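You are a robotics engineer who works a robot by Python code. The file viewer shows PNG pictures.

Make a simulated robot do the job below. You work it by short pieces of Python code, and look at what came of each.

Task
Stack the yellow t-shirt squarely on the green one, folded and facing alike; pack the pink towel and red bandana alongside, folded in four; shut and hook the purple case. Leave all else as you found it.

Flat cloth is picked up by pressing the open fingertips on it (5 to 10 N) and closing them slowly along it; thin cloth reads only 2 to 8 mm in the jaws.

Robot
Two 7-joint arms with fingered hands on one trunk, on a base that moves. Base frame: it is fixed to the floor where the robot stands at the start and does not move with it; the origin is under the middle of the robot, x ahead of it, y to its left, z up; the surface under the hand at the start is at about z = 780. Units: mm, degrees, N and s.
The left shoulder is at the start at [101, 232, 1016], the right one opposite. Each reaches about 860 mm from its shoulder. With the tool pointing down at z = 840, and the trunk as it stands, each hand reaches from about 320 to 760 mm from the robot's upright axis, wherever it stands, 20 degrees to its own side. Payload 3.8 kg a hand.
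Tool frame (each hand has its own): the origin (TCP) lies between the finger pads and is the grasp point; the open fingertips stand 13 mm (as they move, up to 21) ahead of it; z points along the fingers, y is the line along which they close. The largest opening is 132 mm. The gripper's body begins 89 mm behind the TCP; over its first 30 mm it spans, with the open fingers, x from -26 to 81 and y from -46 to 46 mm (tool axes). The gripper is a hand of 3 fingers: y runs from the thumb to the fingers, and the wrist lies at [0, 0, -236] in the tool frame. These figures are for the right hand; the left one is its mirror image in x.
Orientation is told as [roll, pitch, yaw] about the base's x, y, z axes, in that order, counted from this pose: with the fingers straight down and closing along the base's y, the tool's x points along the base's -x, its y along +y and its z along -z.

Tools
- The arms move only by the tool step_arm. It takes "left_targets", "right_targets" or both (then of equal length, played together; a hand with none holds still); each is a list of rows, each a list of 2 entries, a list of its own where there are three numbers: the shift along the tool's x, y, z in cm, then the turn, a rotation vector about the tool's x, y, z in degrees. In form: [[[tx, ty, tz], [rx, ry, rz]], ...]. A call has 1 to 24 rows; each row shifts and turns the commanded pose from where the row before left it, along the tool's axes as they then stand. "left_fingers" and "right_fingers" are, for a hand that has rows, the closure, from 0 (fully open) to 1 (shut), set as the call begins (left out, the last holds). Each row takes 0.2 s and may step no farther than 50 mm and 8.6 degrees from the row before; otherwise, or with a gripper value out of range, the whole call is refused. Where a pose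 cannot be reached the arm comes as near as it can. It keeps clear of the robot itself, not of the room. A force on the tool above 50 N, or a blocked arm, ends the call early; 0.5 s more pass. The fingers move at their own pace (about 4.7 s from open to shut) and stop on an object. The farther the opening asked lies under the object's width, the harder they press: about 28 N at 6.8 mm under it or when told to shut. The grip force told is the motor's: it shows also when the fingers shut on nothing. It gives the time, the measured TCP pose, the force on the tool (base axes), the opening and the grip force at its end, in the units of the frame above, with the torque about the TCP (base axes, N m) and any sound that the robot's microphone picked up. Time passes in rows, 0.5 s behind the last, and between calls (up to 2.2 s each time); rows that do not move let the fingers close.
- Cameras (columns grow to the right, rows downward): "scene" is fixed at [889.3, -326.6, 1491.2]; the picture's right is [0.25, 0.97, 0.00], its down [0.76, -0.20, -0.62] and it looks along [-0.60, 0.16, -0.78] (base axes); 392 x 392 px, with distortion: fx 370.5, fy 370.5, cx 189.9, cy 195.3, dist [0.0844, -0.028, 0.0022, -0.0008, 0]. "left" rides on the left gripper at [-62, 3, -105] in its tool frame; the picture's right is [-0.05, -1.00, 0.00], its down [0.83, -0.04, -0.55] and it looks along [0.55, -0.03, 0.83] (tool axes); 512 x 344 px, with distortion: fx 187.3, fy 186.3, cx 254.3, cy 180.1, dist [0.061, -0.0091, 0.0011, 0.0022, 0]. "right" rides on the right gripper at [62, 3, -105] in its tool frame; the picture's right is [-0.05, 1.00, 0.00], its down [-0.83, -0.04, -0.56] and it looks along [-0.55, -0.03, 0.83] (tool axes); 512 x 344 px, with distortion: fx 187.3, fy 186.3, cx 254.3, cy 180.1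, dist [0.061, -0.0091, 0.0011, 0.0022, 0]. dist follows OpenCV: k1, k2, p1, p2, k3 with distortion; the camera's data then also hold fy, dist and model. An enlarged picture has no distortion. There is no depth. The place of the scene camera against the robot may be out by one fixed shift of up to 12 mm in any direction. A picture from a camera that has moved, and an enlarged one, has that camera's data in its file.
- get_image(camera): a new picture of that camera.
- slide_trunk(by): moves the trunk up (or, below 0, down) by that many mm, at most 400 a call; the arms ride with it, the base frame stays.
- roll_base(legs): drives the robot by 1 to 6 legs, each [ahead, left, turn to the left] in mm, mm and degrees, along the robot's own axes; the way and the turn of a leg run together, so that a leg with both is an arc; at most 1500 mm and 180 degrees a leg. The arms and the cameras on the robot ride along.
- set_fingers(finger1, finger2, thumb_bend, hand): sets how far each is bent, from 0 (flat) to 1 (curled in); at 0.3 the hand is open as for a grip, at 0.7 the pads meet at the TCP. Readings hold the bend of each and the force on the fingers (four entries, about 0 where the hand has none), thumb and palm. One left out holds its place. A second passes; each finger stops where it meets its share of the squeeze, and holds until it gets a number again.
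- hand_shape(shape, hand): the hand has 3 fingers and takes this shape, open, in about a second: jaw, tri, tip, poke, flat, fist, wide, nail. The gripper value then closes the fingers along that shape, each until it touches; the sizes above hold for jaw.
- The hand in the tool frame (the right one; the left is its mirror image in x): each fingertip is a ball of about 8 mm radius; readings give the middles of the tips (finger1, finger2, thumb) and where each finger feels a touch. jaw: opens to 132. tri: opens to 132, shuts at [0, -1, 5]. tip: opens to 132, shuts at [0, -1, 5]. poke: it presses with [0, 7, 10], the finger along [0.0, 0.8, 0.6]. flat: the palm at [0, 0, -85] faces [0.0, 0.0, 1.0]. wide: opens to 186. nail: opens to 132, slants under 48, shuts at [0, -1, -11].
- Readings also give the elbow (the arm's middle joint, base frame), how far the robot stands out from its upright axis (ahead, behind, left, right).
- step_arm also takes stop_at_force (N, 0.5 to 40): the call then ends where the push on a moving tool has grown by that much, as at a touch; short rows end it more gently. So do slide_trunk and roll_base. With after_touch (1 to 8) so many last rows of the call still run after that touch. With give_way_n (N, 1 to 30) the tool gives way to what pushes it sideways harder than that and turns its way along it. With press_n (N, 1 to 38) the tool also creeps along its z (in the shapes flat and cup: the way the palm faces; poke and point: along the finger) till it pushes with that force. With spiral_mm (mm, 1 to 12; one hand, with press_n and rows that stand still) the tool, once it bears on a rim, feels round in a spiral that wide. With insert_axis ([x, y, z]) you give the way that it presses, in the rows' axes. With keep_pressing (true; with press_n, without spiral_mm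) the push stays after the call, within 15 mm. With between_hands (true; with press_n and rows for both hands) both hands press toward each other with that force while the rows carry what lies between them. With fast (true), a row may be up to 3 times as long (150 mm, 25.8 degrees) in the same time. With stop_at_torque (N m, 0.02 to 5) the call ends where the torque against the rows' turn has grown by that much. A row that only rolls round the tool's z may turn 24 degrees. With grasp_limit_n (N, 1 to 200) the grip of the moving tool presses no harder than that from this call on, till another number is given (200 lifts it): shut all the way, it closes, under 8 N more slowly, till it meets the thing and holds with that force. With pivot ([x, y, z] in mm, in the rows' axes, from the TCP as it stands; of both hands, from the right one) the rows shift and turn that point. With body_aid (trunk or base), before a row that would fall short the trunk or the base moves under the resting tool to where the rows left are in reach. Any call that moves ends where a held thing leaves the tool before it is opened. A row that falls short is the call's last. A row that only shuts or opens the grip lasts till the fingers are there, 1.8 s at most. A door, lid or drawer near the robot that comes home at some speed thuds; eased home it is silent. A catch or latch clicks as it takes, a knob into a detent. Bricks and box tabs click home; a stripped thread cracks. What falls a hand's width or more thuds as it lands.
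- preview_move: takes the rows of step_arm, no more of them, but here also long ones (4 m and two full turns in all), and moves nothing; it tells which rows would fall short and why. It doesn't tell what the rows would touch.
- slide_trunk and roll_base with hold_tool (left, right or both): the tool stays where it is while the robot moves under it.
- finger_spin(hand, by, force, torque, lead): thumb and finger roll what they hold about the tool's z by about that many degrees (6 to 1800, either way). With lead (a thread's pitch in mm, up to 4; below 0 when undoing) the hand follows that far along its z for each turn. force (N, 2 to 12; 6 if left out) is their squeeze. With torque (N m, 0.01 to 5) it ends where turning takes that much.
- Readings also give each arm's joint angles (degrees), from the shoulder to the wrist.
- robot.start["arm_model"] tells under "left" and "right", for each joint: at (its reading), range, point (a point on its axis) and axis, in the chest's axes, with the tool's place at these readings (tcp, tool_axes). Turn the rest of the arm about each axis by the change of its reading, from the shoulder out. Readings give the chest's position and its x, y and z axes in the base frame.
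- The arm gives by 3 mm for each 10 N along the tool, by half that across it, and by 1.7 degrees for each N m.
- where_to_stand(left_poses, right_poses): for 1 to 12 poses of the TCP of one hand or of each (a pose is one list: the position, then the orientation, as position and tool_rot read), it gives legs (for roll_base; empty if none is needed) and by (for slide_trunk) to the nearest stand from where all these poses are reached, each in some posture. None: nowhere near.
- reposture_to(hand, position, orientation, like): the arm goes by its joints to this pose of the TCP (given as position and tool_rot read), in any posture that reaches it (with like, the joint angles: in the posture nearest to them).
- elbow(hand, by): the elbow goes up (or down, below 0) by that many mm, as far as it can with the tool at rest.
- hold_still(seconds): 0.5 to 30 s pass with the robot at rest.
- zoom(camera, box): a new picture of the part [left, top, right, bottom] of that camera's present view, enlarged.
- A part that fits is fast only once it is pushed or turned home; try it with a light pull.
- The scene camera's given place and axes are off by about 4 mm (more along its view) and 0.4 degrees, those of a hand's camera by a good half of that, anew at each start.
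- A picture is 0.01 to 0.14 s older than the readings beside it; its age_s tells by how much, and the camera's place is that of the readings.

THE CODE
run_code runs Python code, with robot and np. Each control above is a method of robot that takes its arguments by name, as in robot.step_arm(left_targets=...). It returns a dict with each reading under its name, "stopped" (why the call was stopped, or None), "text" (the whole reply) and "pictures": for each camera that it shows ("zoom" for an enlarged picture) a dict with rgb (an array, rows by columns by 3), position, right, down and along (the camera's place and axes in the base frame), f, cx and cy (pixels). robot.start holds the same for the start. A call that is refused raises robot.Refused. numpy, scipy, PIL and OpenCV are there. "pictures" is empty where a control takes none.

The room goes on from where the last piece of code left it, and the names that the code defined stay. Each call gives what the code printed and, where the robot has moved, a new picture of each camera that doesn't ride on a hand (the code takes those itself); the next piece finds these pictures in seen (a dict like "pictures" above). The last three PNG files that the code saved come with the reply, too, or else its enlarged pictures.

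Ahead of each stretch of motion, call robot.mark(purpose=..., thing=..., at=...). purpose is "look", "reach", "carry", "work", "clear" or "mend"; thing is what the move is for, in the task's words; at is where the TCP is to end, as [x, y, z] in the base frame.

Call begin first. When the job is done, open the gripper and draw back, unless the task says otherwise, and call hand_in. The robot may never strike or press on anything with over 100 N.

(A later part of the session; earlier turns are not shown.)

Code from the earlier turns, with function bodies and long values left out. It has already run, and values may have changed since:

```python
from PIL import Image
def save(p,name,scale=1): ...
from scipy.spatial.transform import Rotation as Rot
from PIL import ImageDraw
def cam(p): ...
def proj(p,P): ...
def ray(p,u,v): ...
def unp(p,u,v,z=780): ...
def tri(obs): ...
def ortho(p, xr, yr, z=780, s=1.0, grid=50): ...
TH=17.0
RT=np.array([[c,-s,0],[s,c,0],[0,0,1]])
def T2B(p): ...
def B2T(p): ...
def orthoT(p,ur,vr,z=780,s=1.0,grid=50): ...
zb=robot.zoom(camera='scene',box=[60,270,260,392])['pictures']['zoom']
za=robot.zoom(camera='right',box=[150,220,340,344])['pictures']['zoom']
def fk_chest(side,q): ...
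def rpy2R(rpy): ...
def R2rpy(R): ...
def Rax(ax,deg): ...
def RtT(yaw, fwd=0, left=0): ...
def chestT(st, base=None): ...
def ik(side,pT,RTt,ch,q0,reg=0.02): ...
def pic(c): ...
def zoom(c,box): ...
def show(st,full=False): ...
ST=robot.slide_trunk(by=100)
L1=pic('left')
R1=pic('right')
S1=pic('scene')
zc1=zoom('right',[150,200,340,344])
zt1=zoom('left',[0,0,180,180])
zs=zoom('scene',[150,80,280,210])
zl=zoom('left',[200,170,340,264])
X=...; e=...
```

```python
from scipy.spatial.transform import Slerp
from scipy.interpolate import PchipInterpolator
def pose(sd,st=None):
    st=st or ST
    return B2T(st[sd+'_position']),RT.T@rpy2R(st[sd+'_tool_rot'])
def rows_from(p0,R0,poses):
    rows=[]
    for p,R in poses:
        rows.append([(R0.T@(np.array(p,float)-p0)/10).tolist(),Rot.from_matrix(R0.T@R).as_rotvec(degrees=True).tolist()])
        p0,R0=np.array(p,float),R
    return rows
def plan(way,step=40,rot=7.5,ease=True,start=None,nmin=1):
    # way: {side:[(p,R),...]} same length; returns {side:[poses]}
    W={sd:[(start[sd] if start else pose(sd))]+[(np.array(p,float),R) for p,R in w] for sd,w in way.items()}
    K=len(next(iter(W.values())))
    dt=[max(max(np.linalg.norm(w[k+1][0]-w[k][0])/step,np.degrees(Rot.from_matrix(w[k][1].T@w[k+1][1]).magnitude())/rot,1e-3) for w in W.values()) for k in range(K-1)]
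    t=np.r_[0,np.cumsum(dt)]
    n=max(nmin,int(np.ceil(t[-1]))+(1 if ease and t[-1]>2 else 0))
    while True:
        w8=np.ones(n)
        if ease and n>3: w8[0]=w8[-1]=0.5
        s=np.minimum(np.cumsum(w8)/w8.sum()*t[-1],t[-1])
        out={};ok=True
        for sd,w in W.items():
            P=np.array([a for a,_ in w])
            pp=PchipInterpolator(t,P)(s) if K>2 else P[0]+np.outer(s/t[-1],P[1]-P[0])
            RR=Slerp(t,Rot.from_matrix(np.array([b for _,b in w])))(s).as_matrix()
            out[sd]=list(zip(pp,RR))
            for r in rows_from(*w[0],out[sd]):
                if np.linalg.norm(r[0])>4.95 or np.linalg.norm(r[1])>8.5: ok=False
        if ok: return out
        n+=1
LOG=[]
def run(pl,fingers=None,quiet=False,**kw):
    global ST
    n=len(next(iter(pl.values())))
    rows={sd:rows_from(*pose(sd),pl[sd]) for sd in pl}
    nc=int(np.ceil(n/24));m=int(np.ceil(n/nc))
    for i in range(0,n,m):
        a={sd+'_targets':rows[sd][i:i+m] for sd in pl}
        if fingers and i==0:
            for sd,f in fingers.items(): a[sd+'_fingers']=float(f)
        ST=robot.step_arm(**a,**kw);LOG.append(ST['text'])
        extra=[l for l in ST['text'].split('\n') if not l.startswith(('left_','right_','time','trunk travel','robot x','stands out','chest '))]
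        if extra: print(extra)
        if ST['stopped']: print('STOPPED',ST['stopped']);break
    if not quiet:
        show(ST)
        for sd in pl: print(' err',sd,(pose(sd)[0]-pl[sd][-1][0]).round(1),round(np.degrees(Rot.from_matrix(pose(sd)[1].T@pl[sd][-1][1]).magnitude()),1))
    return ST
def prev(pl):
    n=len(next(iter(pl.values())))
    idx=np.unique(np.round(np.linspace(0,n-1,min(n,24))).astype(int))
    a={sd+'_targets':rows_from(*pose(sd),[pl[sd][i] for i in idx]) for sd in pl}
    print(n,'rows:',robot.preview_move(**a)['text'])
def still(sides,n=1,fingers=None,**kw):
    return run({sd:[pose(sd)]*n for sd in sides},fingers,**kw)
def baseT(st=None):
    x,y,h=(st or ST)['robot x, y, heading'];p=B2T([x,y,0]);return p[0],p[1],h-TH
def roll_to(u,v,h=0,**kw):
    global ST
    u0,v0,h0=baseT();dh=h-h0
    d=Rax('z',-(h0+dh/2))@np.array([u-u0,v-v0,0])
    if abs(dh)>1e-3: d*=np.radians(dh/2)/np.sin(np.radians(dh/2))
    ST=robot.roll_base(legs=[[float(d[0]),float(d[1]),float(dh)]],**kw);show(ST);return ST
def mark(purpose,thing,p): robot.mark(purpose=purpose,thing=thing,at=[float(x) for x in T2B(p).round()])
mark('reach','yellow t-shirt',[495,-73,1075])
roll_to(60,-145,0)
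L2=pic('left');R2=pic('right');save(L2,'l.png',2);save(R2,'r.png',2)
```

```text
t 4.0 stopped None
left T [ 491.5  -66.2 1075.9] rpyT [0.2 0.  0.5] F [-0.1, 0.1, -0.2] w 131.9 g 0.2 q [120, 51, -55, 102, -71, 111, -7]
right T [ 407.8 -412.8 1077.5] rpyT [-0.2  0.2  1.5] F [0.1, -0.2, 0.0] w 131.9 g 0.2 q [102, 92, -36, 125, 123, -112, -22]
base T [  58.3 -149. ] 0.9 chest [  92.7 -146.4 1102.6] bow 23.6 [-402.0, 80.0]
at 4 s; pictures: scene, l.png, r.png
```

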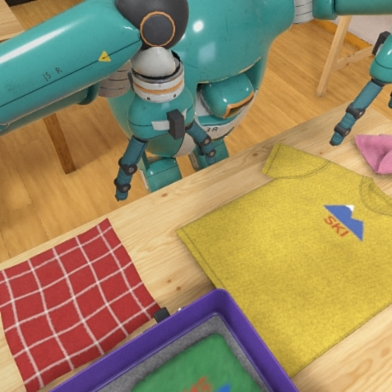

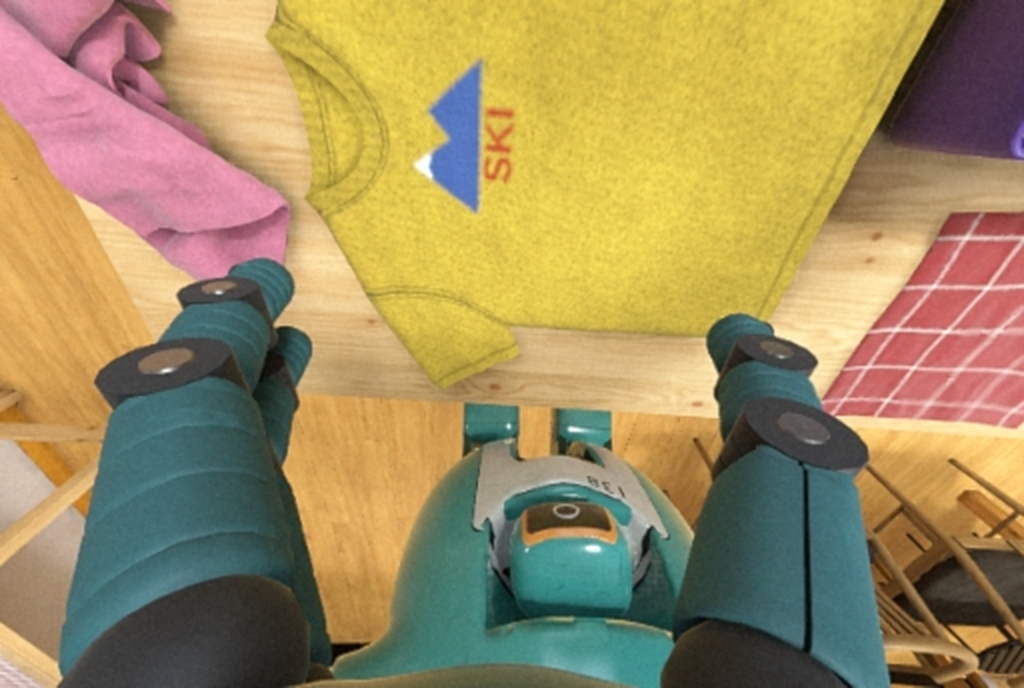

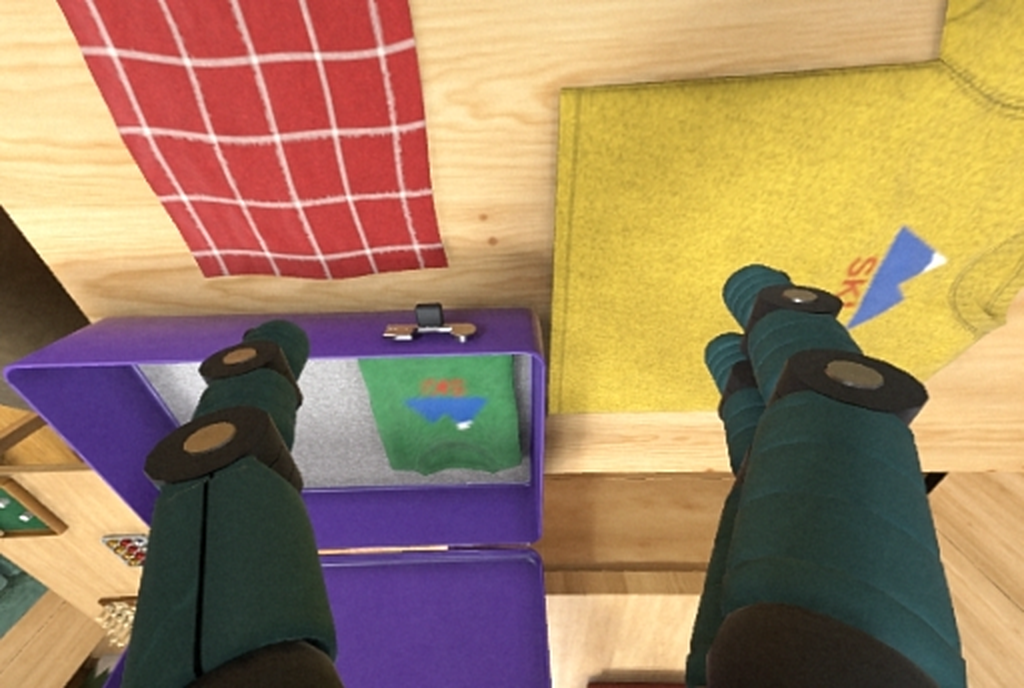

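```python
zc2=zoom('right',[170,140,290,260])
pl=plan({'left':[([660,20,980],RtT(60)),([725,40,880],RtT(90))],'right':[([600,-340,990],RtT(-60)),([668,-335,900],RtT(-90))]})
prev(pl)
mark('reach','yellow t-shirt',[668,-335,900])
run(pl,{'left':0.62,'right':0.62})
print(ST['left_fingertips'],ST['right_fingertips'])
L3=pic('left');R3=pic('right');save(L3,'l.png',2);save(R3,'r.png',2)
a=orthoT(L3,(550,850),(-150,200),s=2);b=orthoT(R3,(550,850),(-500,-200),s=2)
def hcat(*ims):
    W=sum(i.width for i in ims);H=max(i.height for i in ims);o=Image.new('RGB',(W,H));x=0
    for i in ims:o.paste(i,(x,0));x+=i.width
    return o
hcat(a,b).save('o.png')
```

```text
14 rows: every row is in reach
left fingertips at the last pose, as now bent (base frame): [[607.0, 240.0, 875.0], [614.0, 217.0, 875.0], [753.0, 272.0, 876.0]]
right fingertips at the last pose, as now bent (base frame): [[804.0, -92.0, 895.0], [811.0, -115.0, 895.0], [664.0, -147.0, 896.0]]
["left joints allow a turn about the tool's z of: [200.0, -140.0]", "right joints allow a turn about the tool's z of: [130.0, -210.0]"]
t 7.3 stopped None
left T [724.6  40.  880. ] rpyT [ 0.1  0.3 90.2] F [-0.3, -0.1, 0.3] w 49.0 g 0.0 q [111, 41, -81, 47, -83, 87, 29]
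right T [ 667.3 -335.5  899.9] rpyT [ -0.2  -0.1 -90.1] F [0.2, -0.2, -0.1] w 49.3 g 0.1 q [106, 56, -71, 75, 93, -92, 44]
base T [  58.4 -149.2] 0.9 chest [  92.4 -146.4 1102.7] bow 23.6 [-402.0, 80.0]
 err left [-0.4  0.   0. ] 0.4
 err right [-0.7 -0.5 -0.1] 0.2
[[-11.5, 32.8, 5.1], [12.4, 32.4, 5.0], [0.3, -33.8, 3.8]] [[12.2, 33.3, 4.9], [-12.9, 33.4, 5.6], [-0.3, -34.1, 3.6]]
at 7 s; pictures: scene, l.png, r.png, o.png
```

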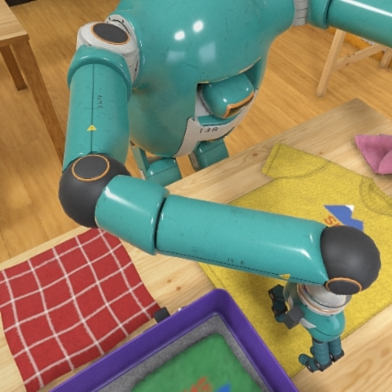

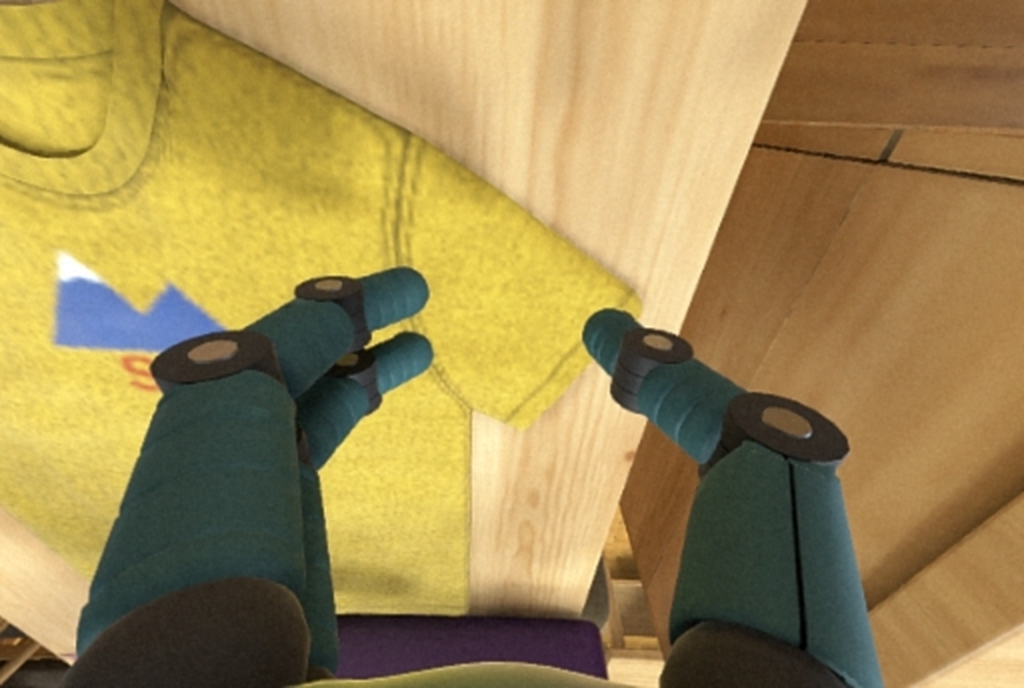

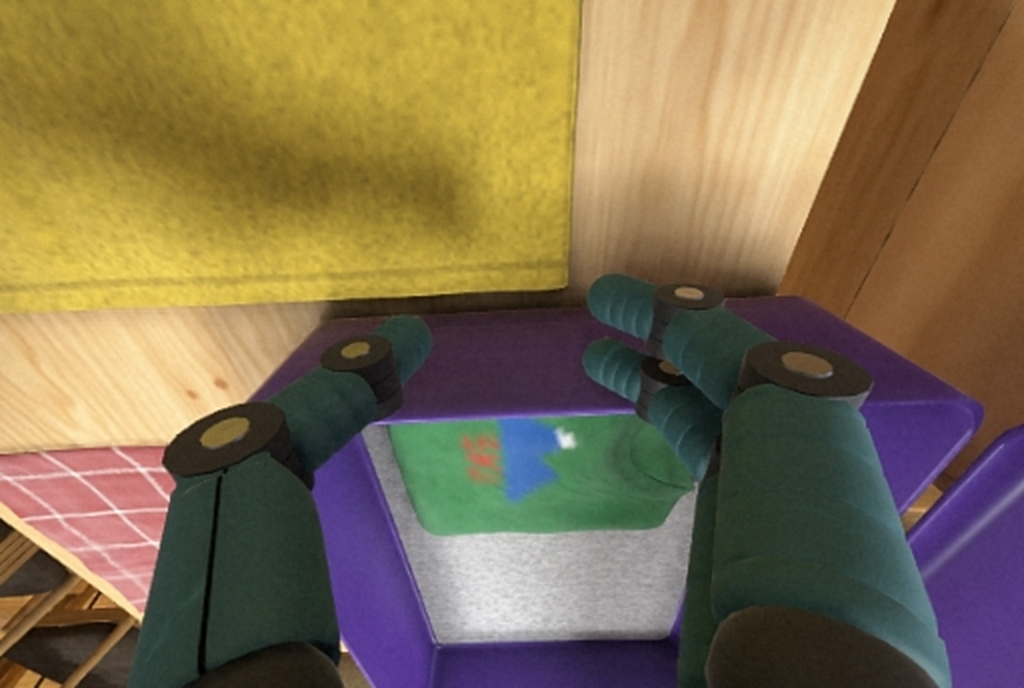

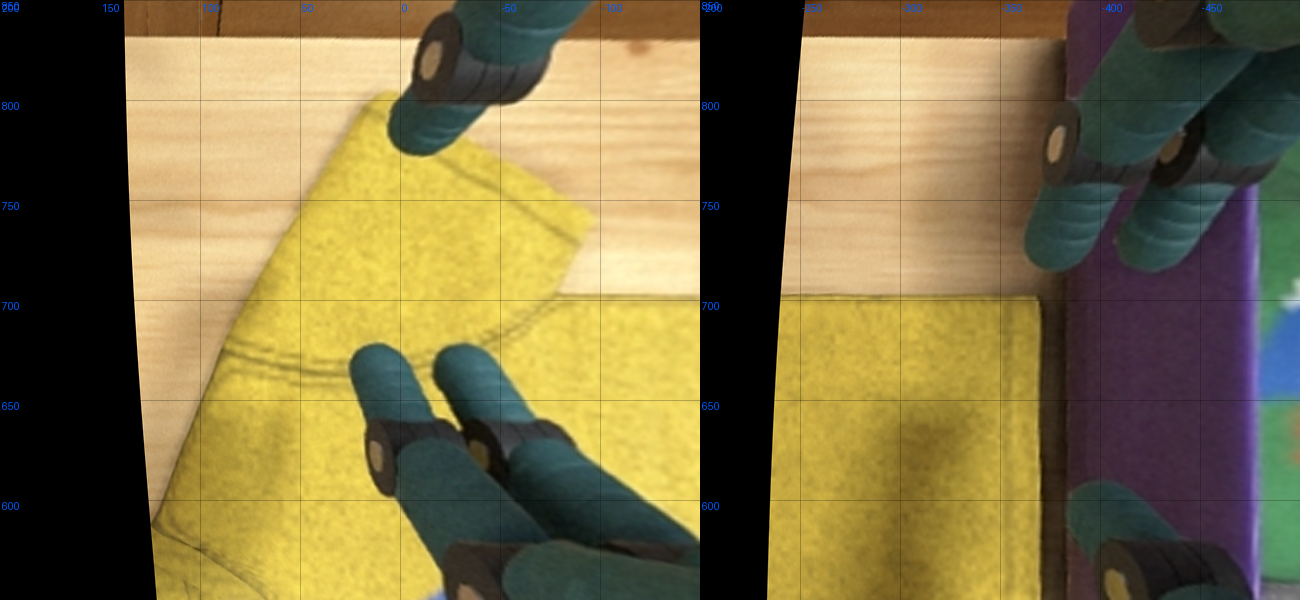

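```python
mark('reach','yellow t-shirt',[672,-346,796])
pl=plan({'left':[([708,49,830],RtT(90)),([708,49,803],RtT(90))],'right':[([672,-346,840],RtT(-90)),([672,-346,803],RtT(-90))]},step=30)
run(pl,{'left':0.655,'right':0.655})
still(['left','right'],n=5,press_n=7)
print(ST['left_finger forces'],ST['right_finger forces'],ST['left_fingertips'],ST['right_fingertips'])
def handpics(sc=2):
    global Lp,Rp,Sp
    Lp=pic('left');Rp=pic('right');Sp=pic('scene');save(Lp,'l.png',sc);save(Rp,'r.png',sc)
handpics()
```

```text
["left joints allow a turn about the tool's z of: [200.0, -140.0]", "right joints allow a turn about the tool's z of: [130.0, -210.0]"]
t 8.6 stopped None
left T [708.2  49.7 803.5] rpyT [-0.3 -0.2 90. ] F [0.3, 0.1, -0.2] w 45.9 g 0.1 q [104, 43, -82, 55, -86, 80, 33]
right T [ 672.7 -346.2  803.1] rpyT [ -0.1  -0.1 -90.2] F [0.1, -0.2, 0.2] w 45.6 g 0.1 q [98, 53, -75, 72, 88, -82, 42]
base T [  58.4 -149.2] 0.9 chest [  92.7 -146.3 1102.3] bow 23.6 [-402.0, 80.0]
 err left [0.2 0.7 0.5] 0.4
 err right [ 0.7 -0.2  0.1] 0.2
["left joints allow a turn about the tool's z of: [200.0, -140.0]", "right joints allow a turn about the tool's z of: [130.0, -210.0]"]
t 10.1 stopped None
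left T [707.8  49.4 797.1] rpyT [-0.1 -0.2 90. ] F [0.2, 0.5, 8.0] w 45.4 g 0.1 q [104, 42, -82, 54, -86, 79, 32]
right T [ 672.6 -345.8  798.6] rpyT [  0.5   0.  -90. ] F [-0.3, -1.6, 8.4] w 45.4 g 0.1 q [97, 53, -74, 72, 88, -81, 42]
base T [  58.4 -149.2] 0.9 chest [  91.6 -146.5 1102.6] bow 23.6 [-402.0, 80.0]
 err left [-0.4 -0.3 -6.4] 0.2
 err right [-0.1  0.4 -4.5] 0.6
[0.1, 0.1, 0.0, 0.0, 0.0, 0.0] [0.0, 0.0, 0.0, 0.0, 0.1, 0.0] [[-12.3, 30.8, 5.1], [12.1, 30.2, 4.4], [0.0, -31.8, 4.2]] [[12.3, 29.9, 4.2], [-12.4, 29.6, 4.5], [0.5, -31.9, 3.7]]
at 10 s; pictures: scene, l.png, r.png
```

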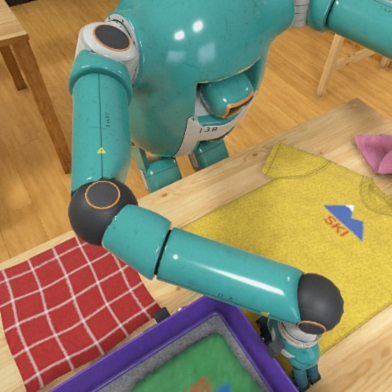

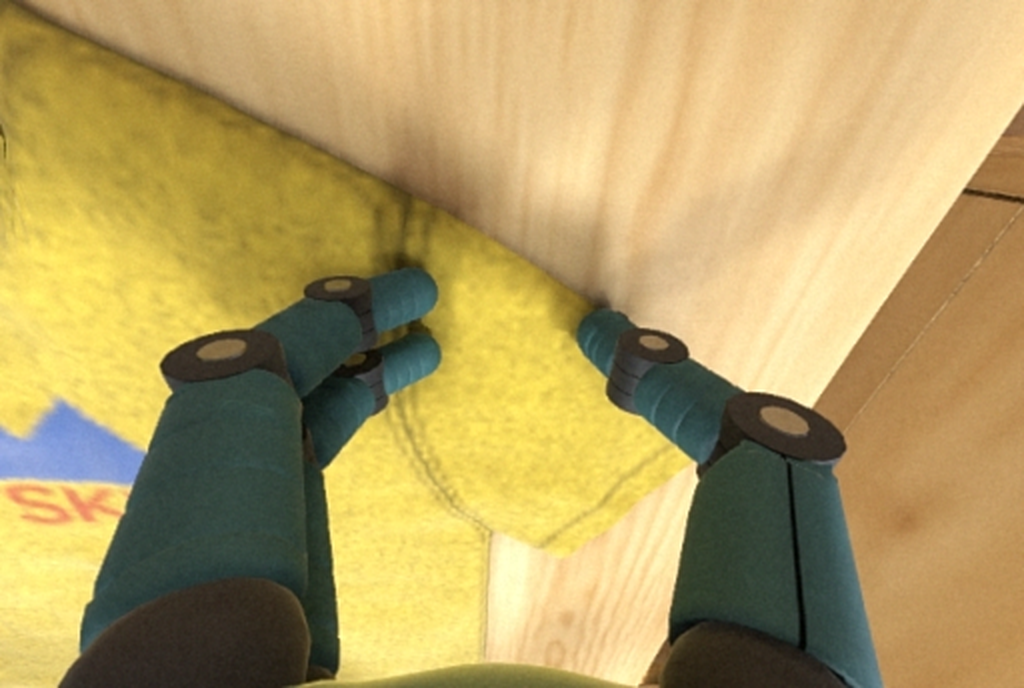

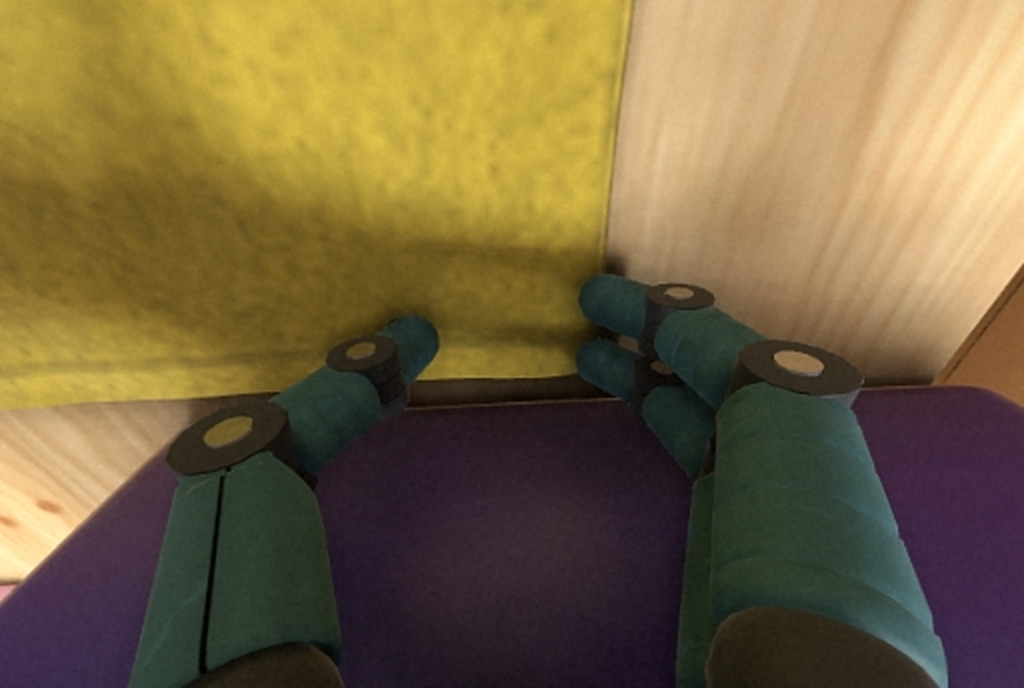

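```python
still(['left','right'],n=10,fingers={'left':1,'right':1},press_n=7)
print(ST['left_finger forces'],ST['right_finger forces'],ST['left_fingertips'],ST['right_fingertips'])
zl=zoom('left',[176,90,336,230]);zr=zoom('right',[176,90,336,230]);save(zl,'l.png',1.5);save(zr,'r.png',1.5)
```

```text
["left joints allow a turn about the tool's z of: [200.0, -140.0]", "right joints allow a turn about the tool's z of: [130.0, -210.0]"]
t 15.1 stopped None
left T [708.2  48.9 796.1] rpyT [-0.4 -0.1 90.1] F [-1.5, 0.0, 8.1] w 0.0 g 28.2 q [104, 43, -82, 54, -86, 79, 32]
right T [ 672.3 -344.4  799.3] rpyT [  0.5   0.1 -89.9] F [0.6, 0.4, 5.7] w 0.0 g 27.5 q [97, 53, -74, 73, 88, -82, 42]
base T [  58.4 -149.2] 1.0 chest [  91.8 -146.4 1102.5] bow 23.6 [-402.0, 80.0]
 err left [ 0.5 -0.6 -1. ] 0.3
 err right [-0.3  1.4  0.7] 0.1
[0.0, 0.1, 0.0, 0.1, 0.0, 0.0] [0.0, 0.0, 0.0, 0.0, 0.0, 0.0] [[-11.6, 5.7, 4.2], [11.6, 6.2, 3.9], [-0.1, -6.4, 3.0]] [[11.8, 5.2, 6.1], [-12.6, 5.1, 5.3], [-0.6, -9.9, 4.1]]
at 15 s; pictures: scene, l.png, r.png
```

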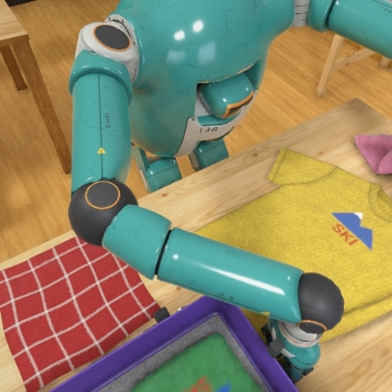

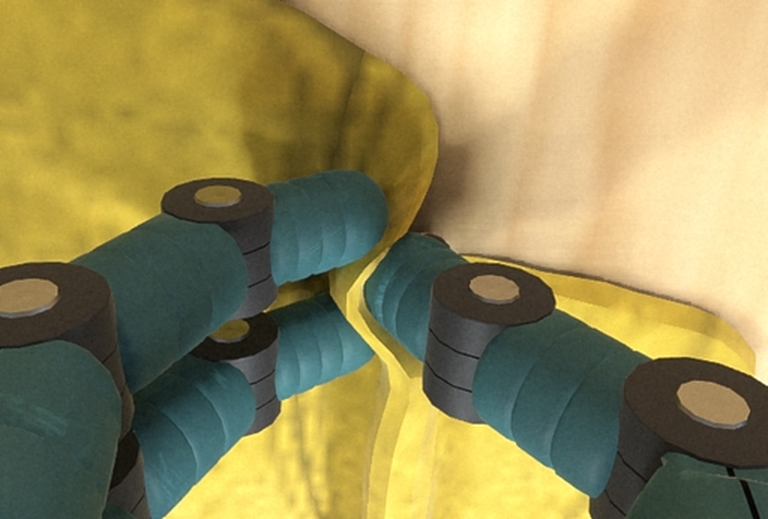

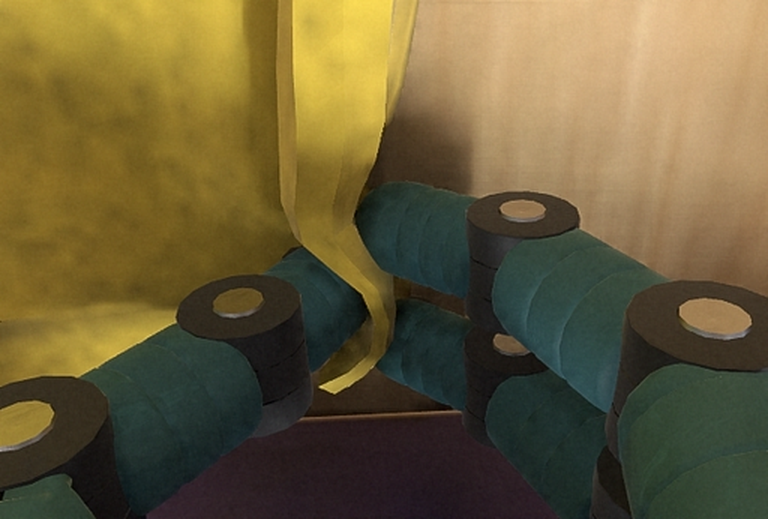

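```python
mark('work','yellow t-shirt',[810,-342,1215])
pl=plan({'left':[([708,51,850],RtT(90)),([722,52,1010],RtT(90,22))],'right':[([674,-343,845],RtT(-90)),([708,-342,982],RtT(-90,22))]},step=25)
run(pl)
handpics();save(Sp,'s.png',2.5)
```

```text
["left joints allow a turn about the tool's z of: [210.0, -120.0]", "right joints allow a turn about the tool's z of: [120.0, -220.0]"]
t 17.5 stopped None
left T [ 723.3   51.7 1005.9] rpyT [-21.7   0.   89.8] F [0.2, -0.1, 0.2] w 0.0 g 28.0 q [118, 60, -77, 80, -93, 81, 46]
right T [ 709.1 -342.5  978. ] rpyT [ 21.6  -0.2 -90.2] F [-0.1, 0.1, -0.3] w 0.0 g 28.1 q [109, 63, -68, 88, 80, -84, 51]
base T [  58.4 -149.2] 0.9 chest [  92.6 -146.3 1103. ] bow 23.6 [-402.0, 80.0]
 err left [ 1.3 -0.3 -4.1] 0.4
 err right [ 1.1 -0.5 -4. ] 0.5
at 18 s; pictures: scene, l.png, r.png, s.png
```

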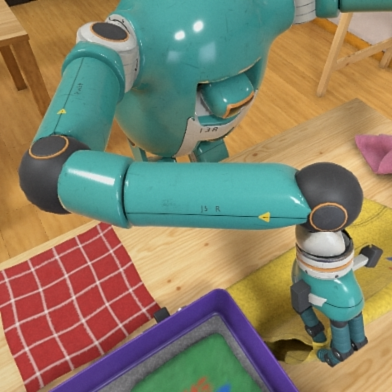

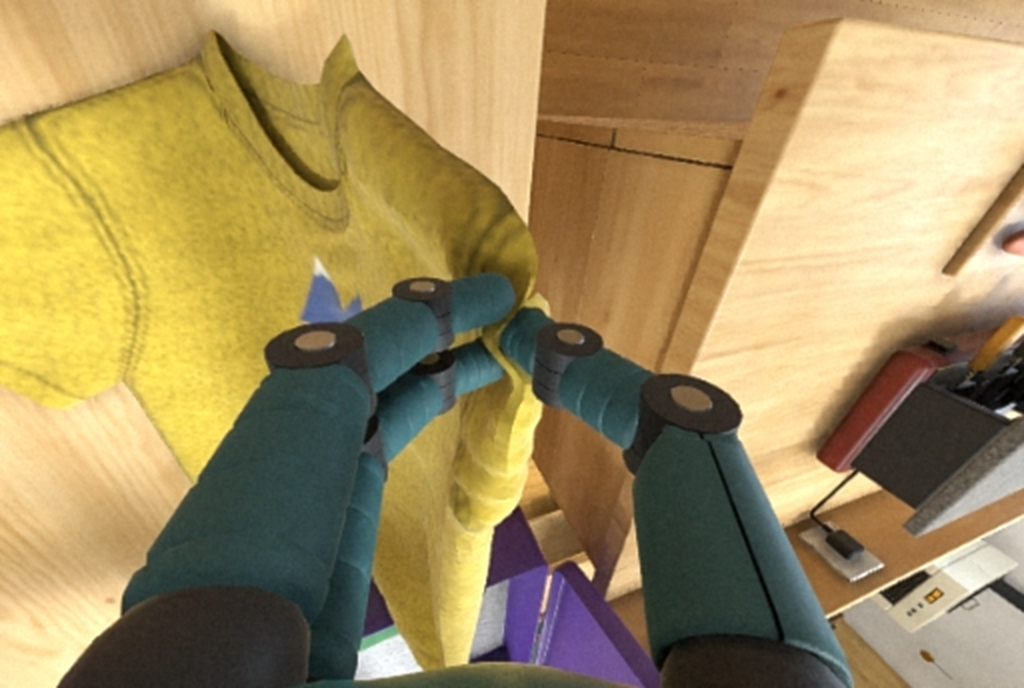

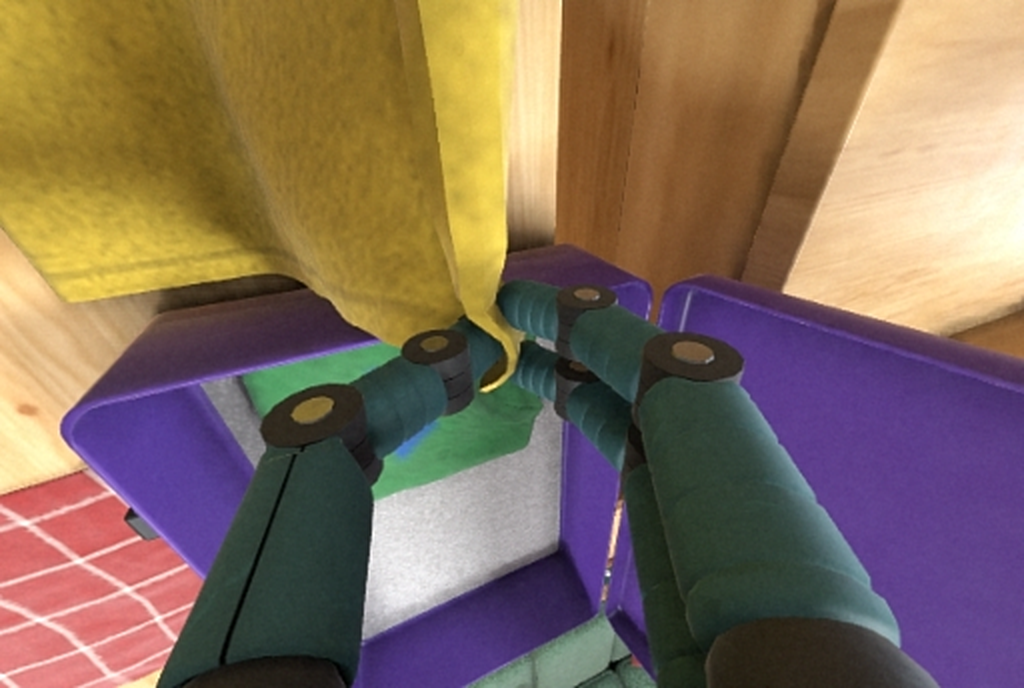

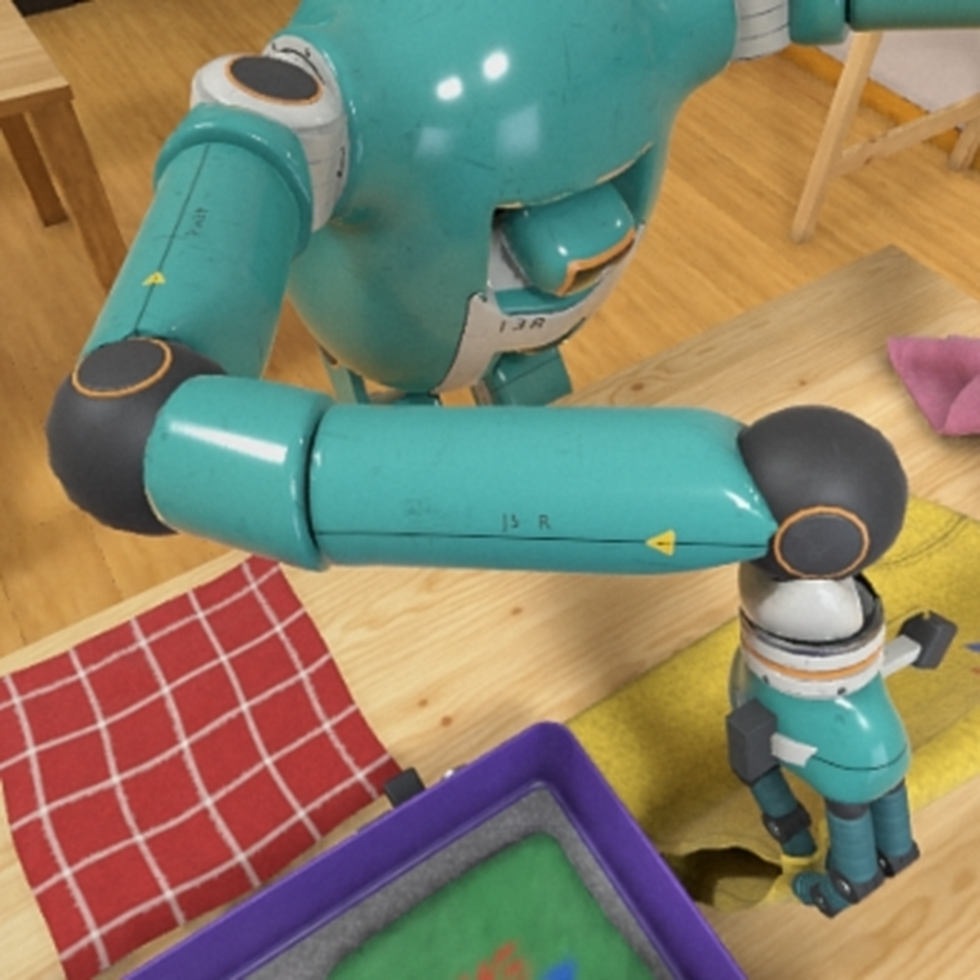

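```python
save(zoom('scene',[240,290,342,392]),'a.png',2)
save(zoom('right',[100,0,300,200]),'b.png',2)
```

```text
at 18 s; pictures: a.png, b.png
```

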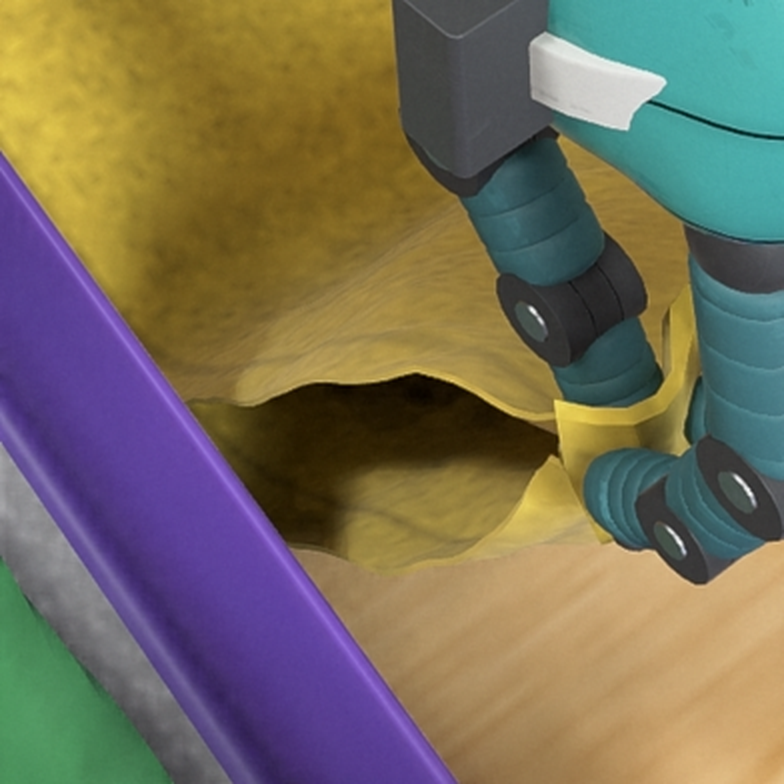

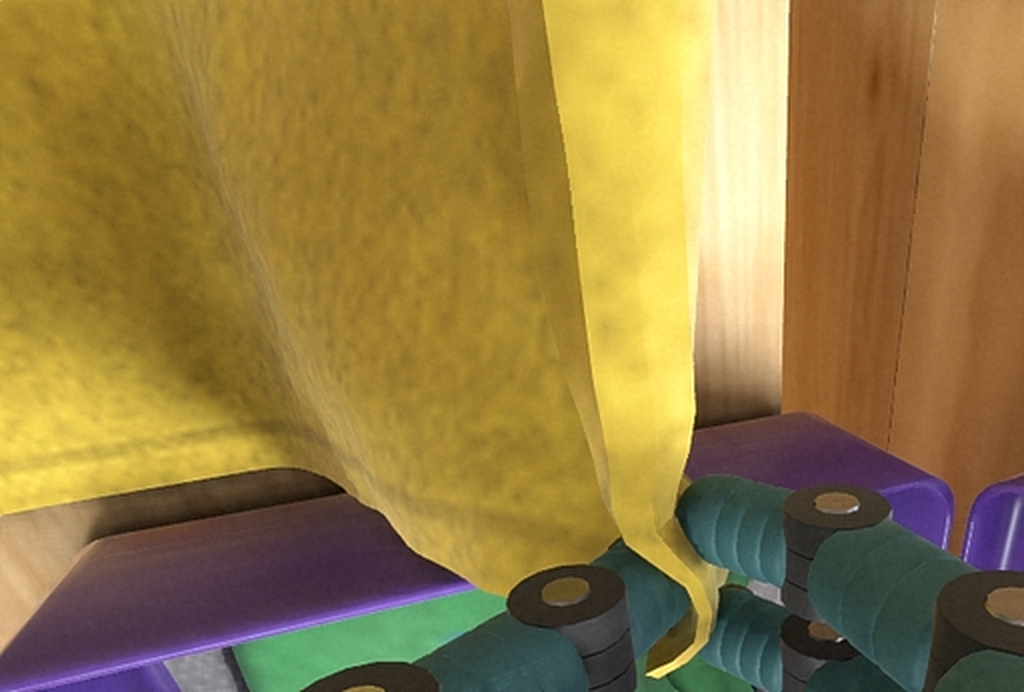

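```python
pl=plan({'left':[([760,52,1130],RtT(90,40)),([800,52,1258],RtT(90,55))],'right':[([757,-342,1096],RtT(-90,40)),([800,-342,1224],RtT(-90,55))]},step=25)
prev(pl)
run(pl)
handpics();save(Sp,'s.png',2.5)
```

```text
12 rows: every row is in reach
left fingertips at the last pose, as now bent (base frame): [[746.0, 294.0, 1251.0], [753.0, 271.0, 1250.0], [755.0, 285.0, 1261.0]]
right fingertips at the last pose, as now bent (base frame): [[868.0, -81.0, 1225.0], [876.0, -103.0, 1224.0], [863.0, -95.0, 1214.0]]
["left joints allow a turn about the tool's z of: [210.0, -130.0]", "right joints allow a turn about the tool's z of: [200.0, -220.0]"]
t 21.0 stopped None
left T [ 799.6   50.9 1257.5] rpyT [-55.1  -0.2  89.8] F [0.1, 0.4, 1.0] w 0.0 g 27.9 q [134, 58, -73, 68, -108, 72, 41]
right T [ 799.7 -342.8 1223.5] rpyT [ 55.2   0.1 -89.8] F [-0.1, 0.0, -0.3] w 0.0 g 27.9 q [125, 62, -64, 77, 64, -75, 45]
base T [  58.4 -149.2] 0.9 chest [  93.  -146.6 1101.6] bow 23.7 [-402.0, 80.0]
 err left [-0.4 -1.1 -0.5] 0.3
 err right [-0.3 -0.8 -0.5] 0.3
at 21 s; pictures: scene, l.png, r.png, s.png
```

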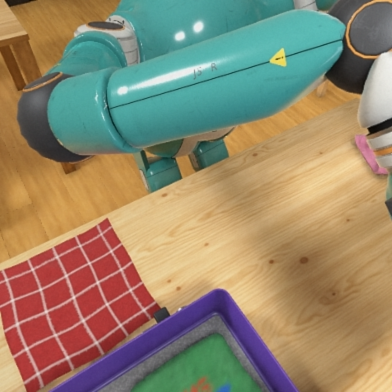

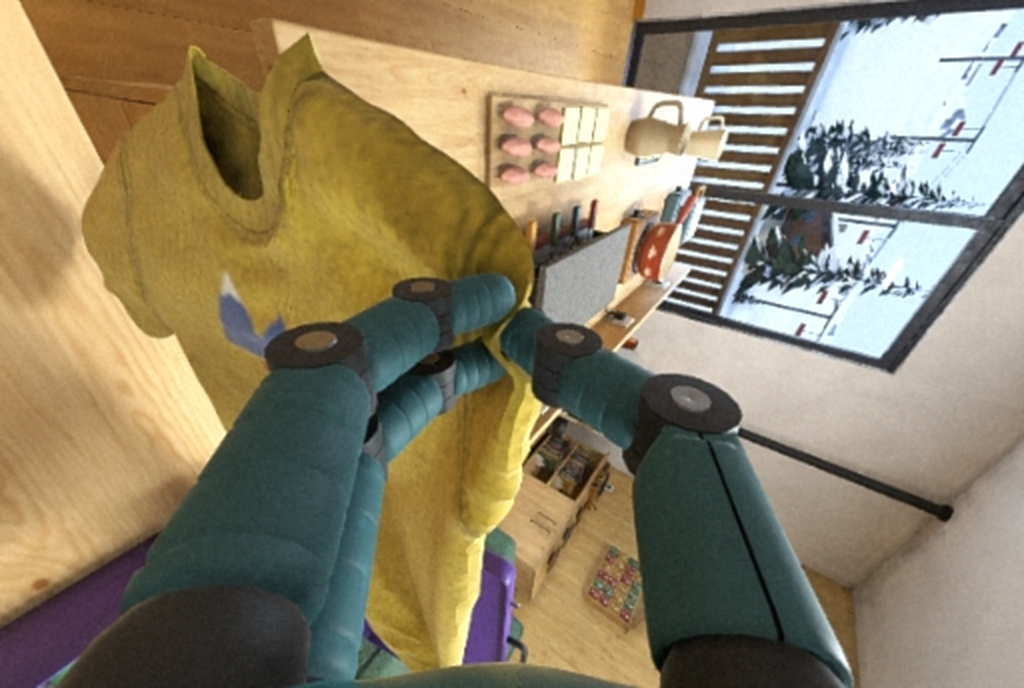

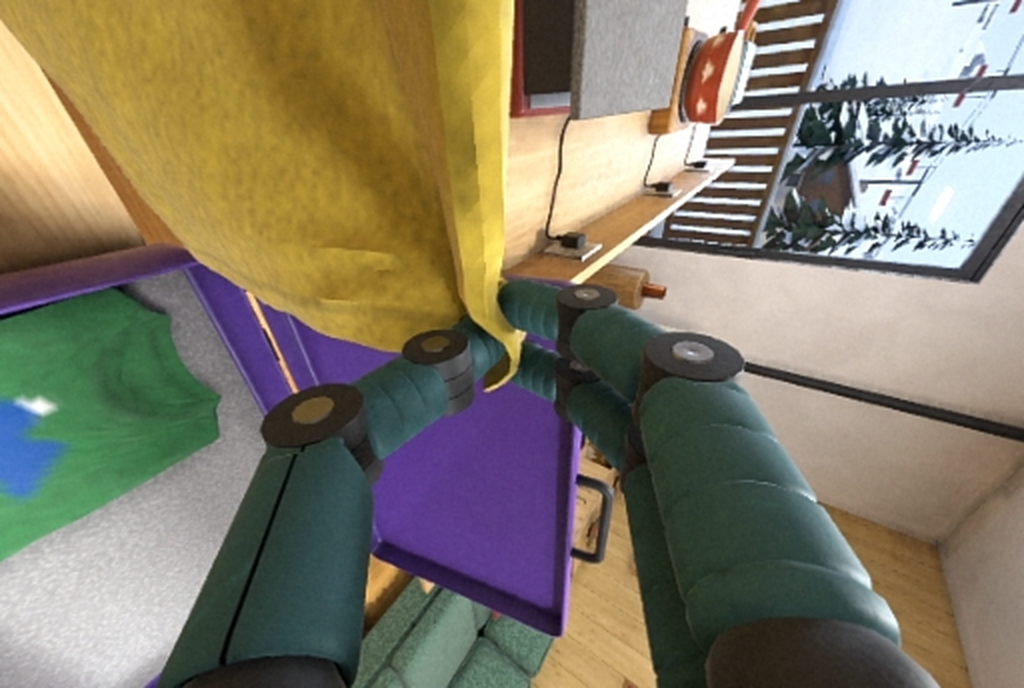

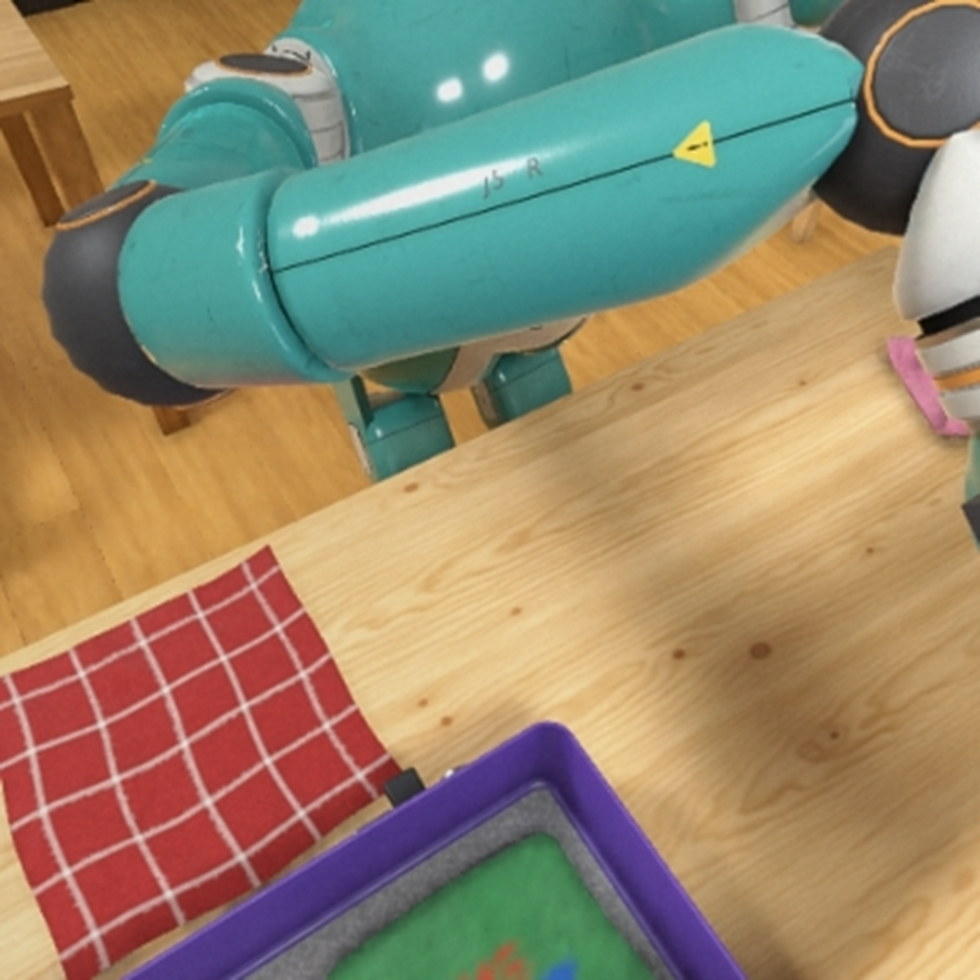

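```python
z=zoom('left',[10,40,160,230])
im=Image.fromarray(z['rgb']).resize((z['rgb'].shape[1]*2,z['rgb'].shape[0]*2),Image.LANCZOS);d=ImageDraw.Draw(im)
for u in (740,760,780,800,820):
    for v in (10,-90):
        q=proj(z,T2B([u,v,780]))*2;d.ellipse([q[0]-3,q[1]-3,q[0]+3,q[1]+3],fill='red');d.text((q[0]+4,q[1]),f'{u},{v}',fill='blue')
im.save('a.png');print(B2T(z['position']))
zlid1=zoom('right',[150,160,330,344]);save(zlid1,'b.png',2)
```

```text
[ 711.8172863   112.91878021 1314.        ]
at 22 s; pictures: a.png, b.png
```

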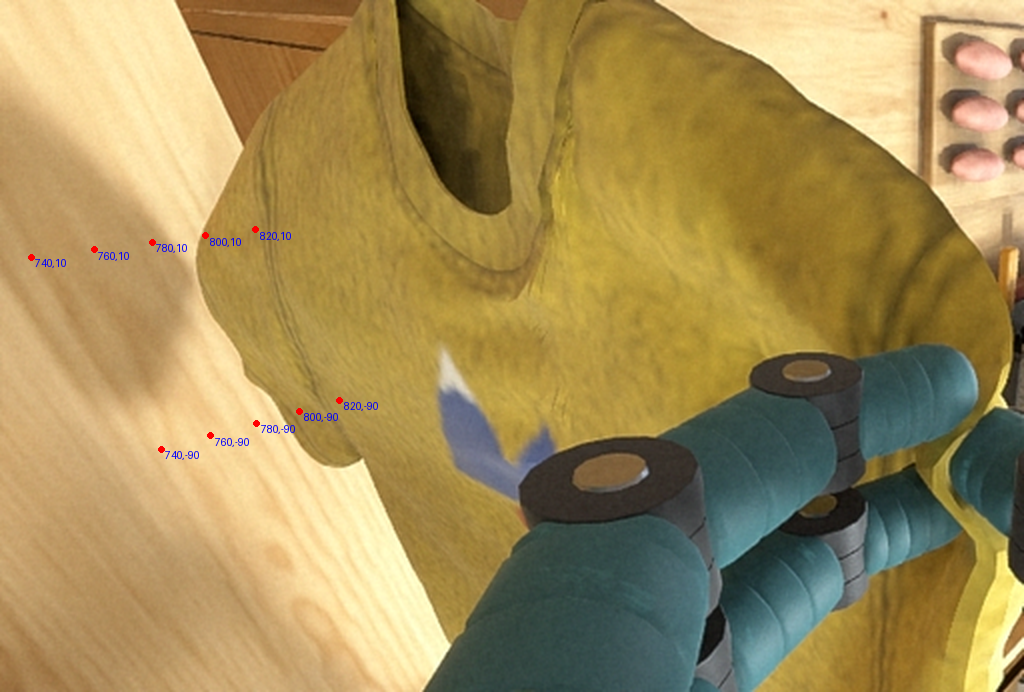

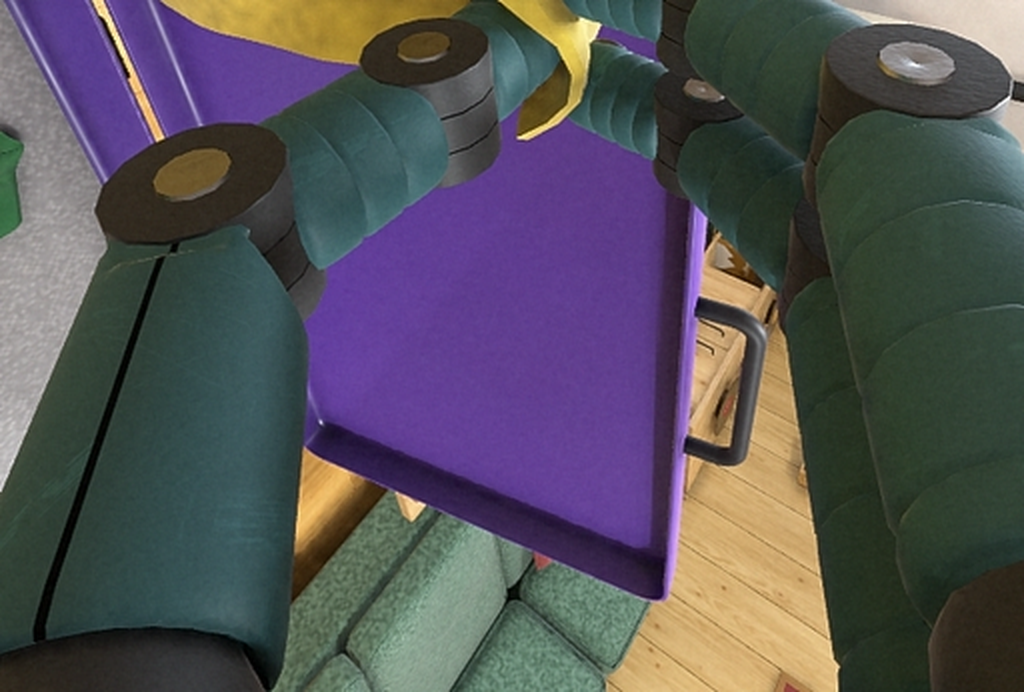

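```python
pl=plan({'left':[([806,52,1278],RtT(90,55))],'right':[([806,-342,1244],RtT(-90,55))]},step=12)
run(pl)
def overlay(z,pts,name,sc=2):
    im=Image.fromarray(z['rgb']).resize((int(z['rgb'].shape[1]*sc),int(z['rgb'].shape[0]*sc)),Image.LANCZOS);d=ImageDraw.Draw(im)
    for p in pts:
        q=(proj(z,T2B(p))+0.5)*sc;d.ellipse([q[0]-3,q[1]-3,q[0]+3,q[1]+3],fill='red');d.text((q[0]+4,q[1]),','.join(str(int(round(a))) for a in p),fill='blue')
    im.save(name)
z=zoom('left',[10,40,160,230])
overlay(z,[[u,v,780] for u in (740,760,780,800,820) for v in (10,-90)],'a.png')
```

```text
["left joints allow a turn about the tool's z of: [210.0, -140.0]", "right joints allow a turn about the tool's z of: [200.0, -210.0]"]
t 23.3 stopped None
left T [ 805.6   53.2 1277.5] rpyT [-54.9  -0.1  90.2] F [0.5, 0.7, 1.3] w 0.0 g 28.2 q [136, 55, -73, 61, -107, 73, 38]
right T [ 806.1 -341.9 1243.6] rpyT [ 54.7   0.4 -90.2] F [-0.1, 0.4, -0.1] w 0.0 g 27.5 q [128, 59, -63, 70, 65, -77, 42]
base T [  58.5 -149.1] 0.9 chest [  93.  -146.3 1101.6] bow 23.7 [-402.0, 80.0]
 err left [-0.4  1.2 -0.5] 0.2
 err right [ 0.1  0.1 -0.4] 0.5
at 23 s; pictures: scene, a.png
```

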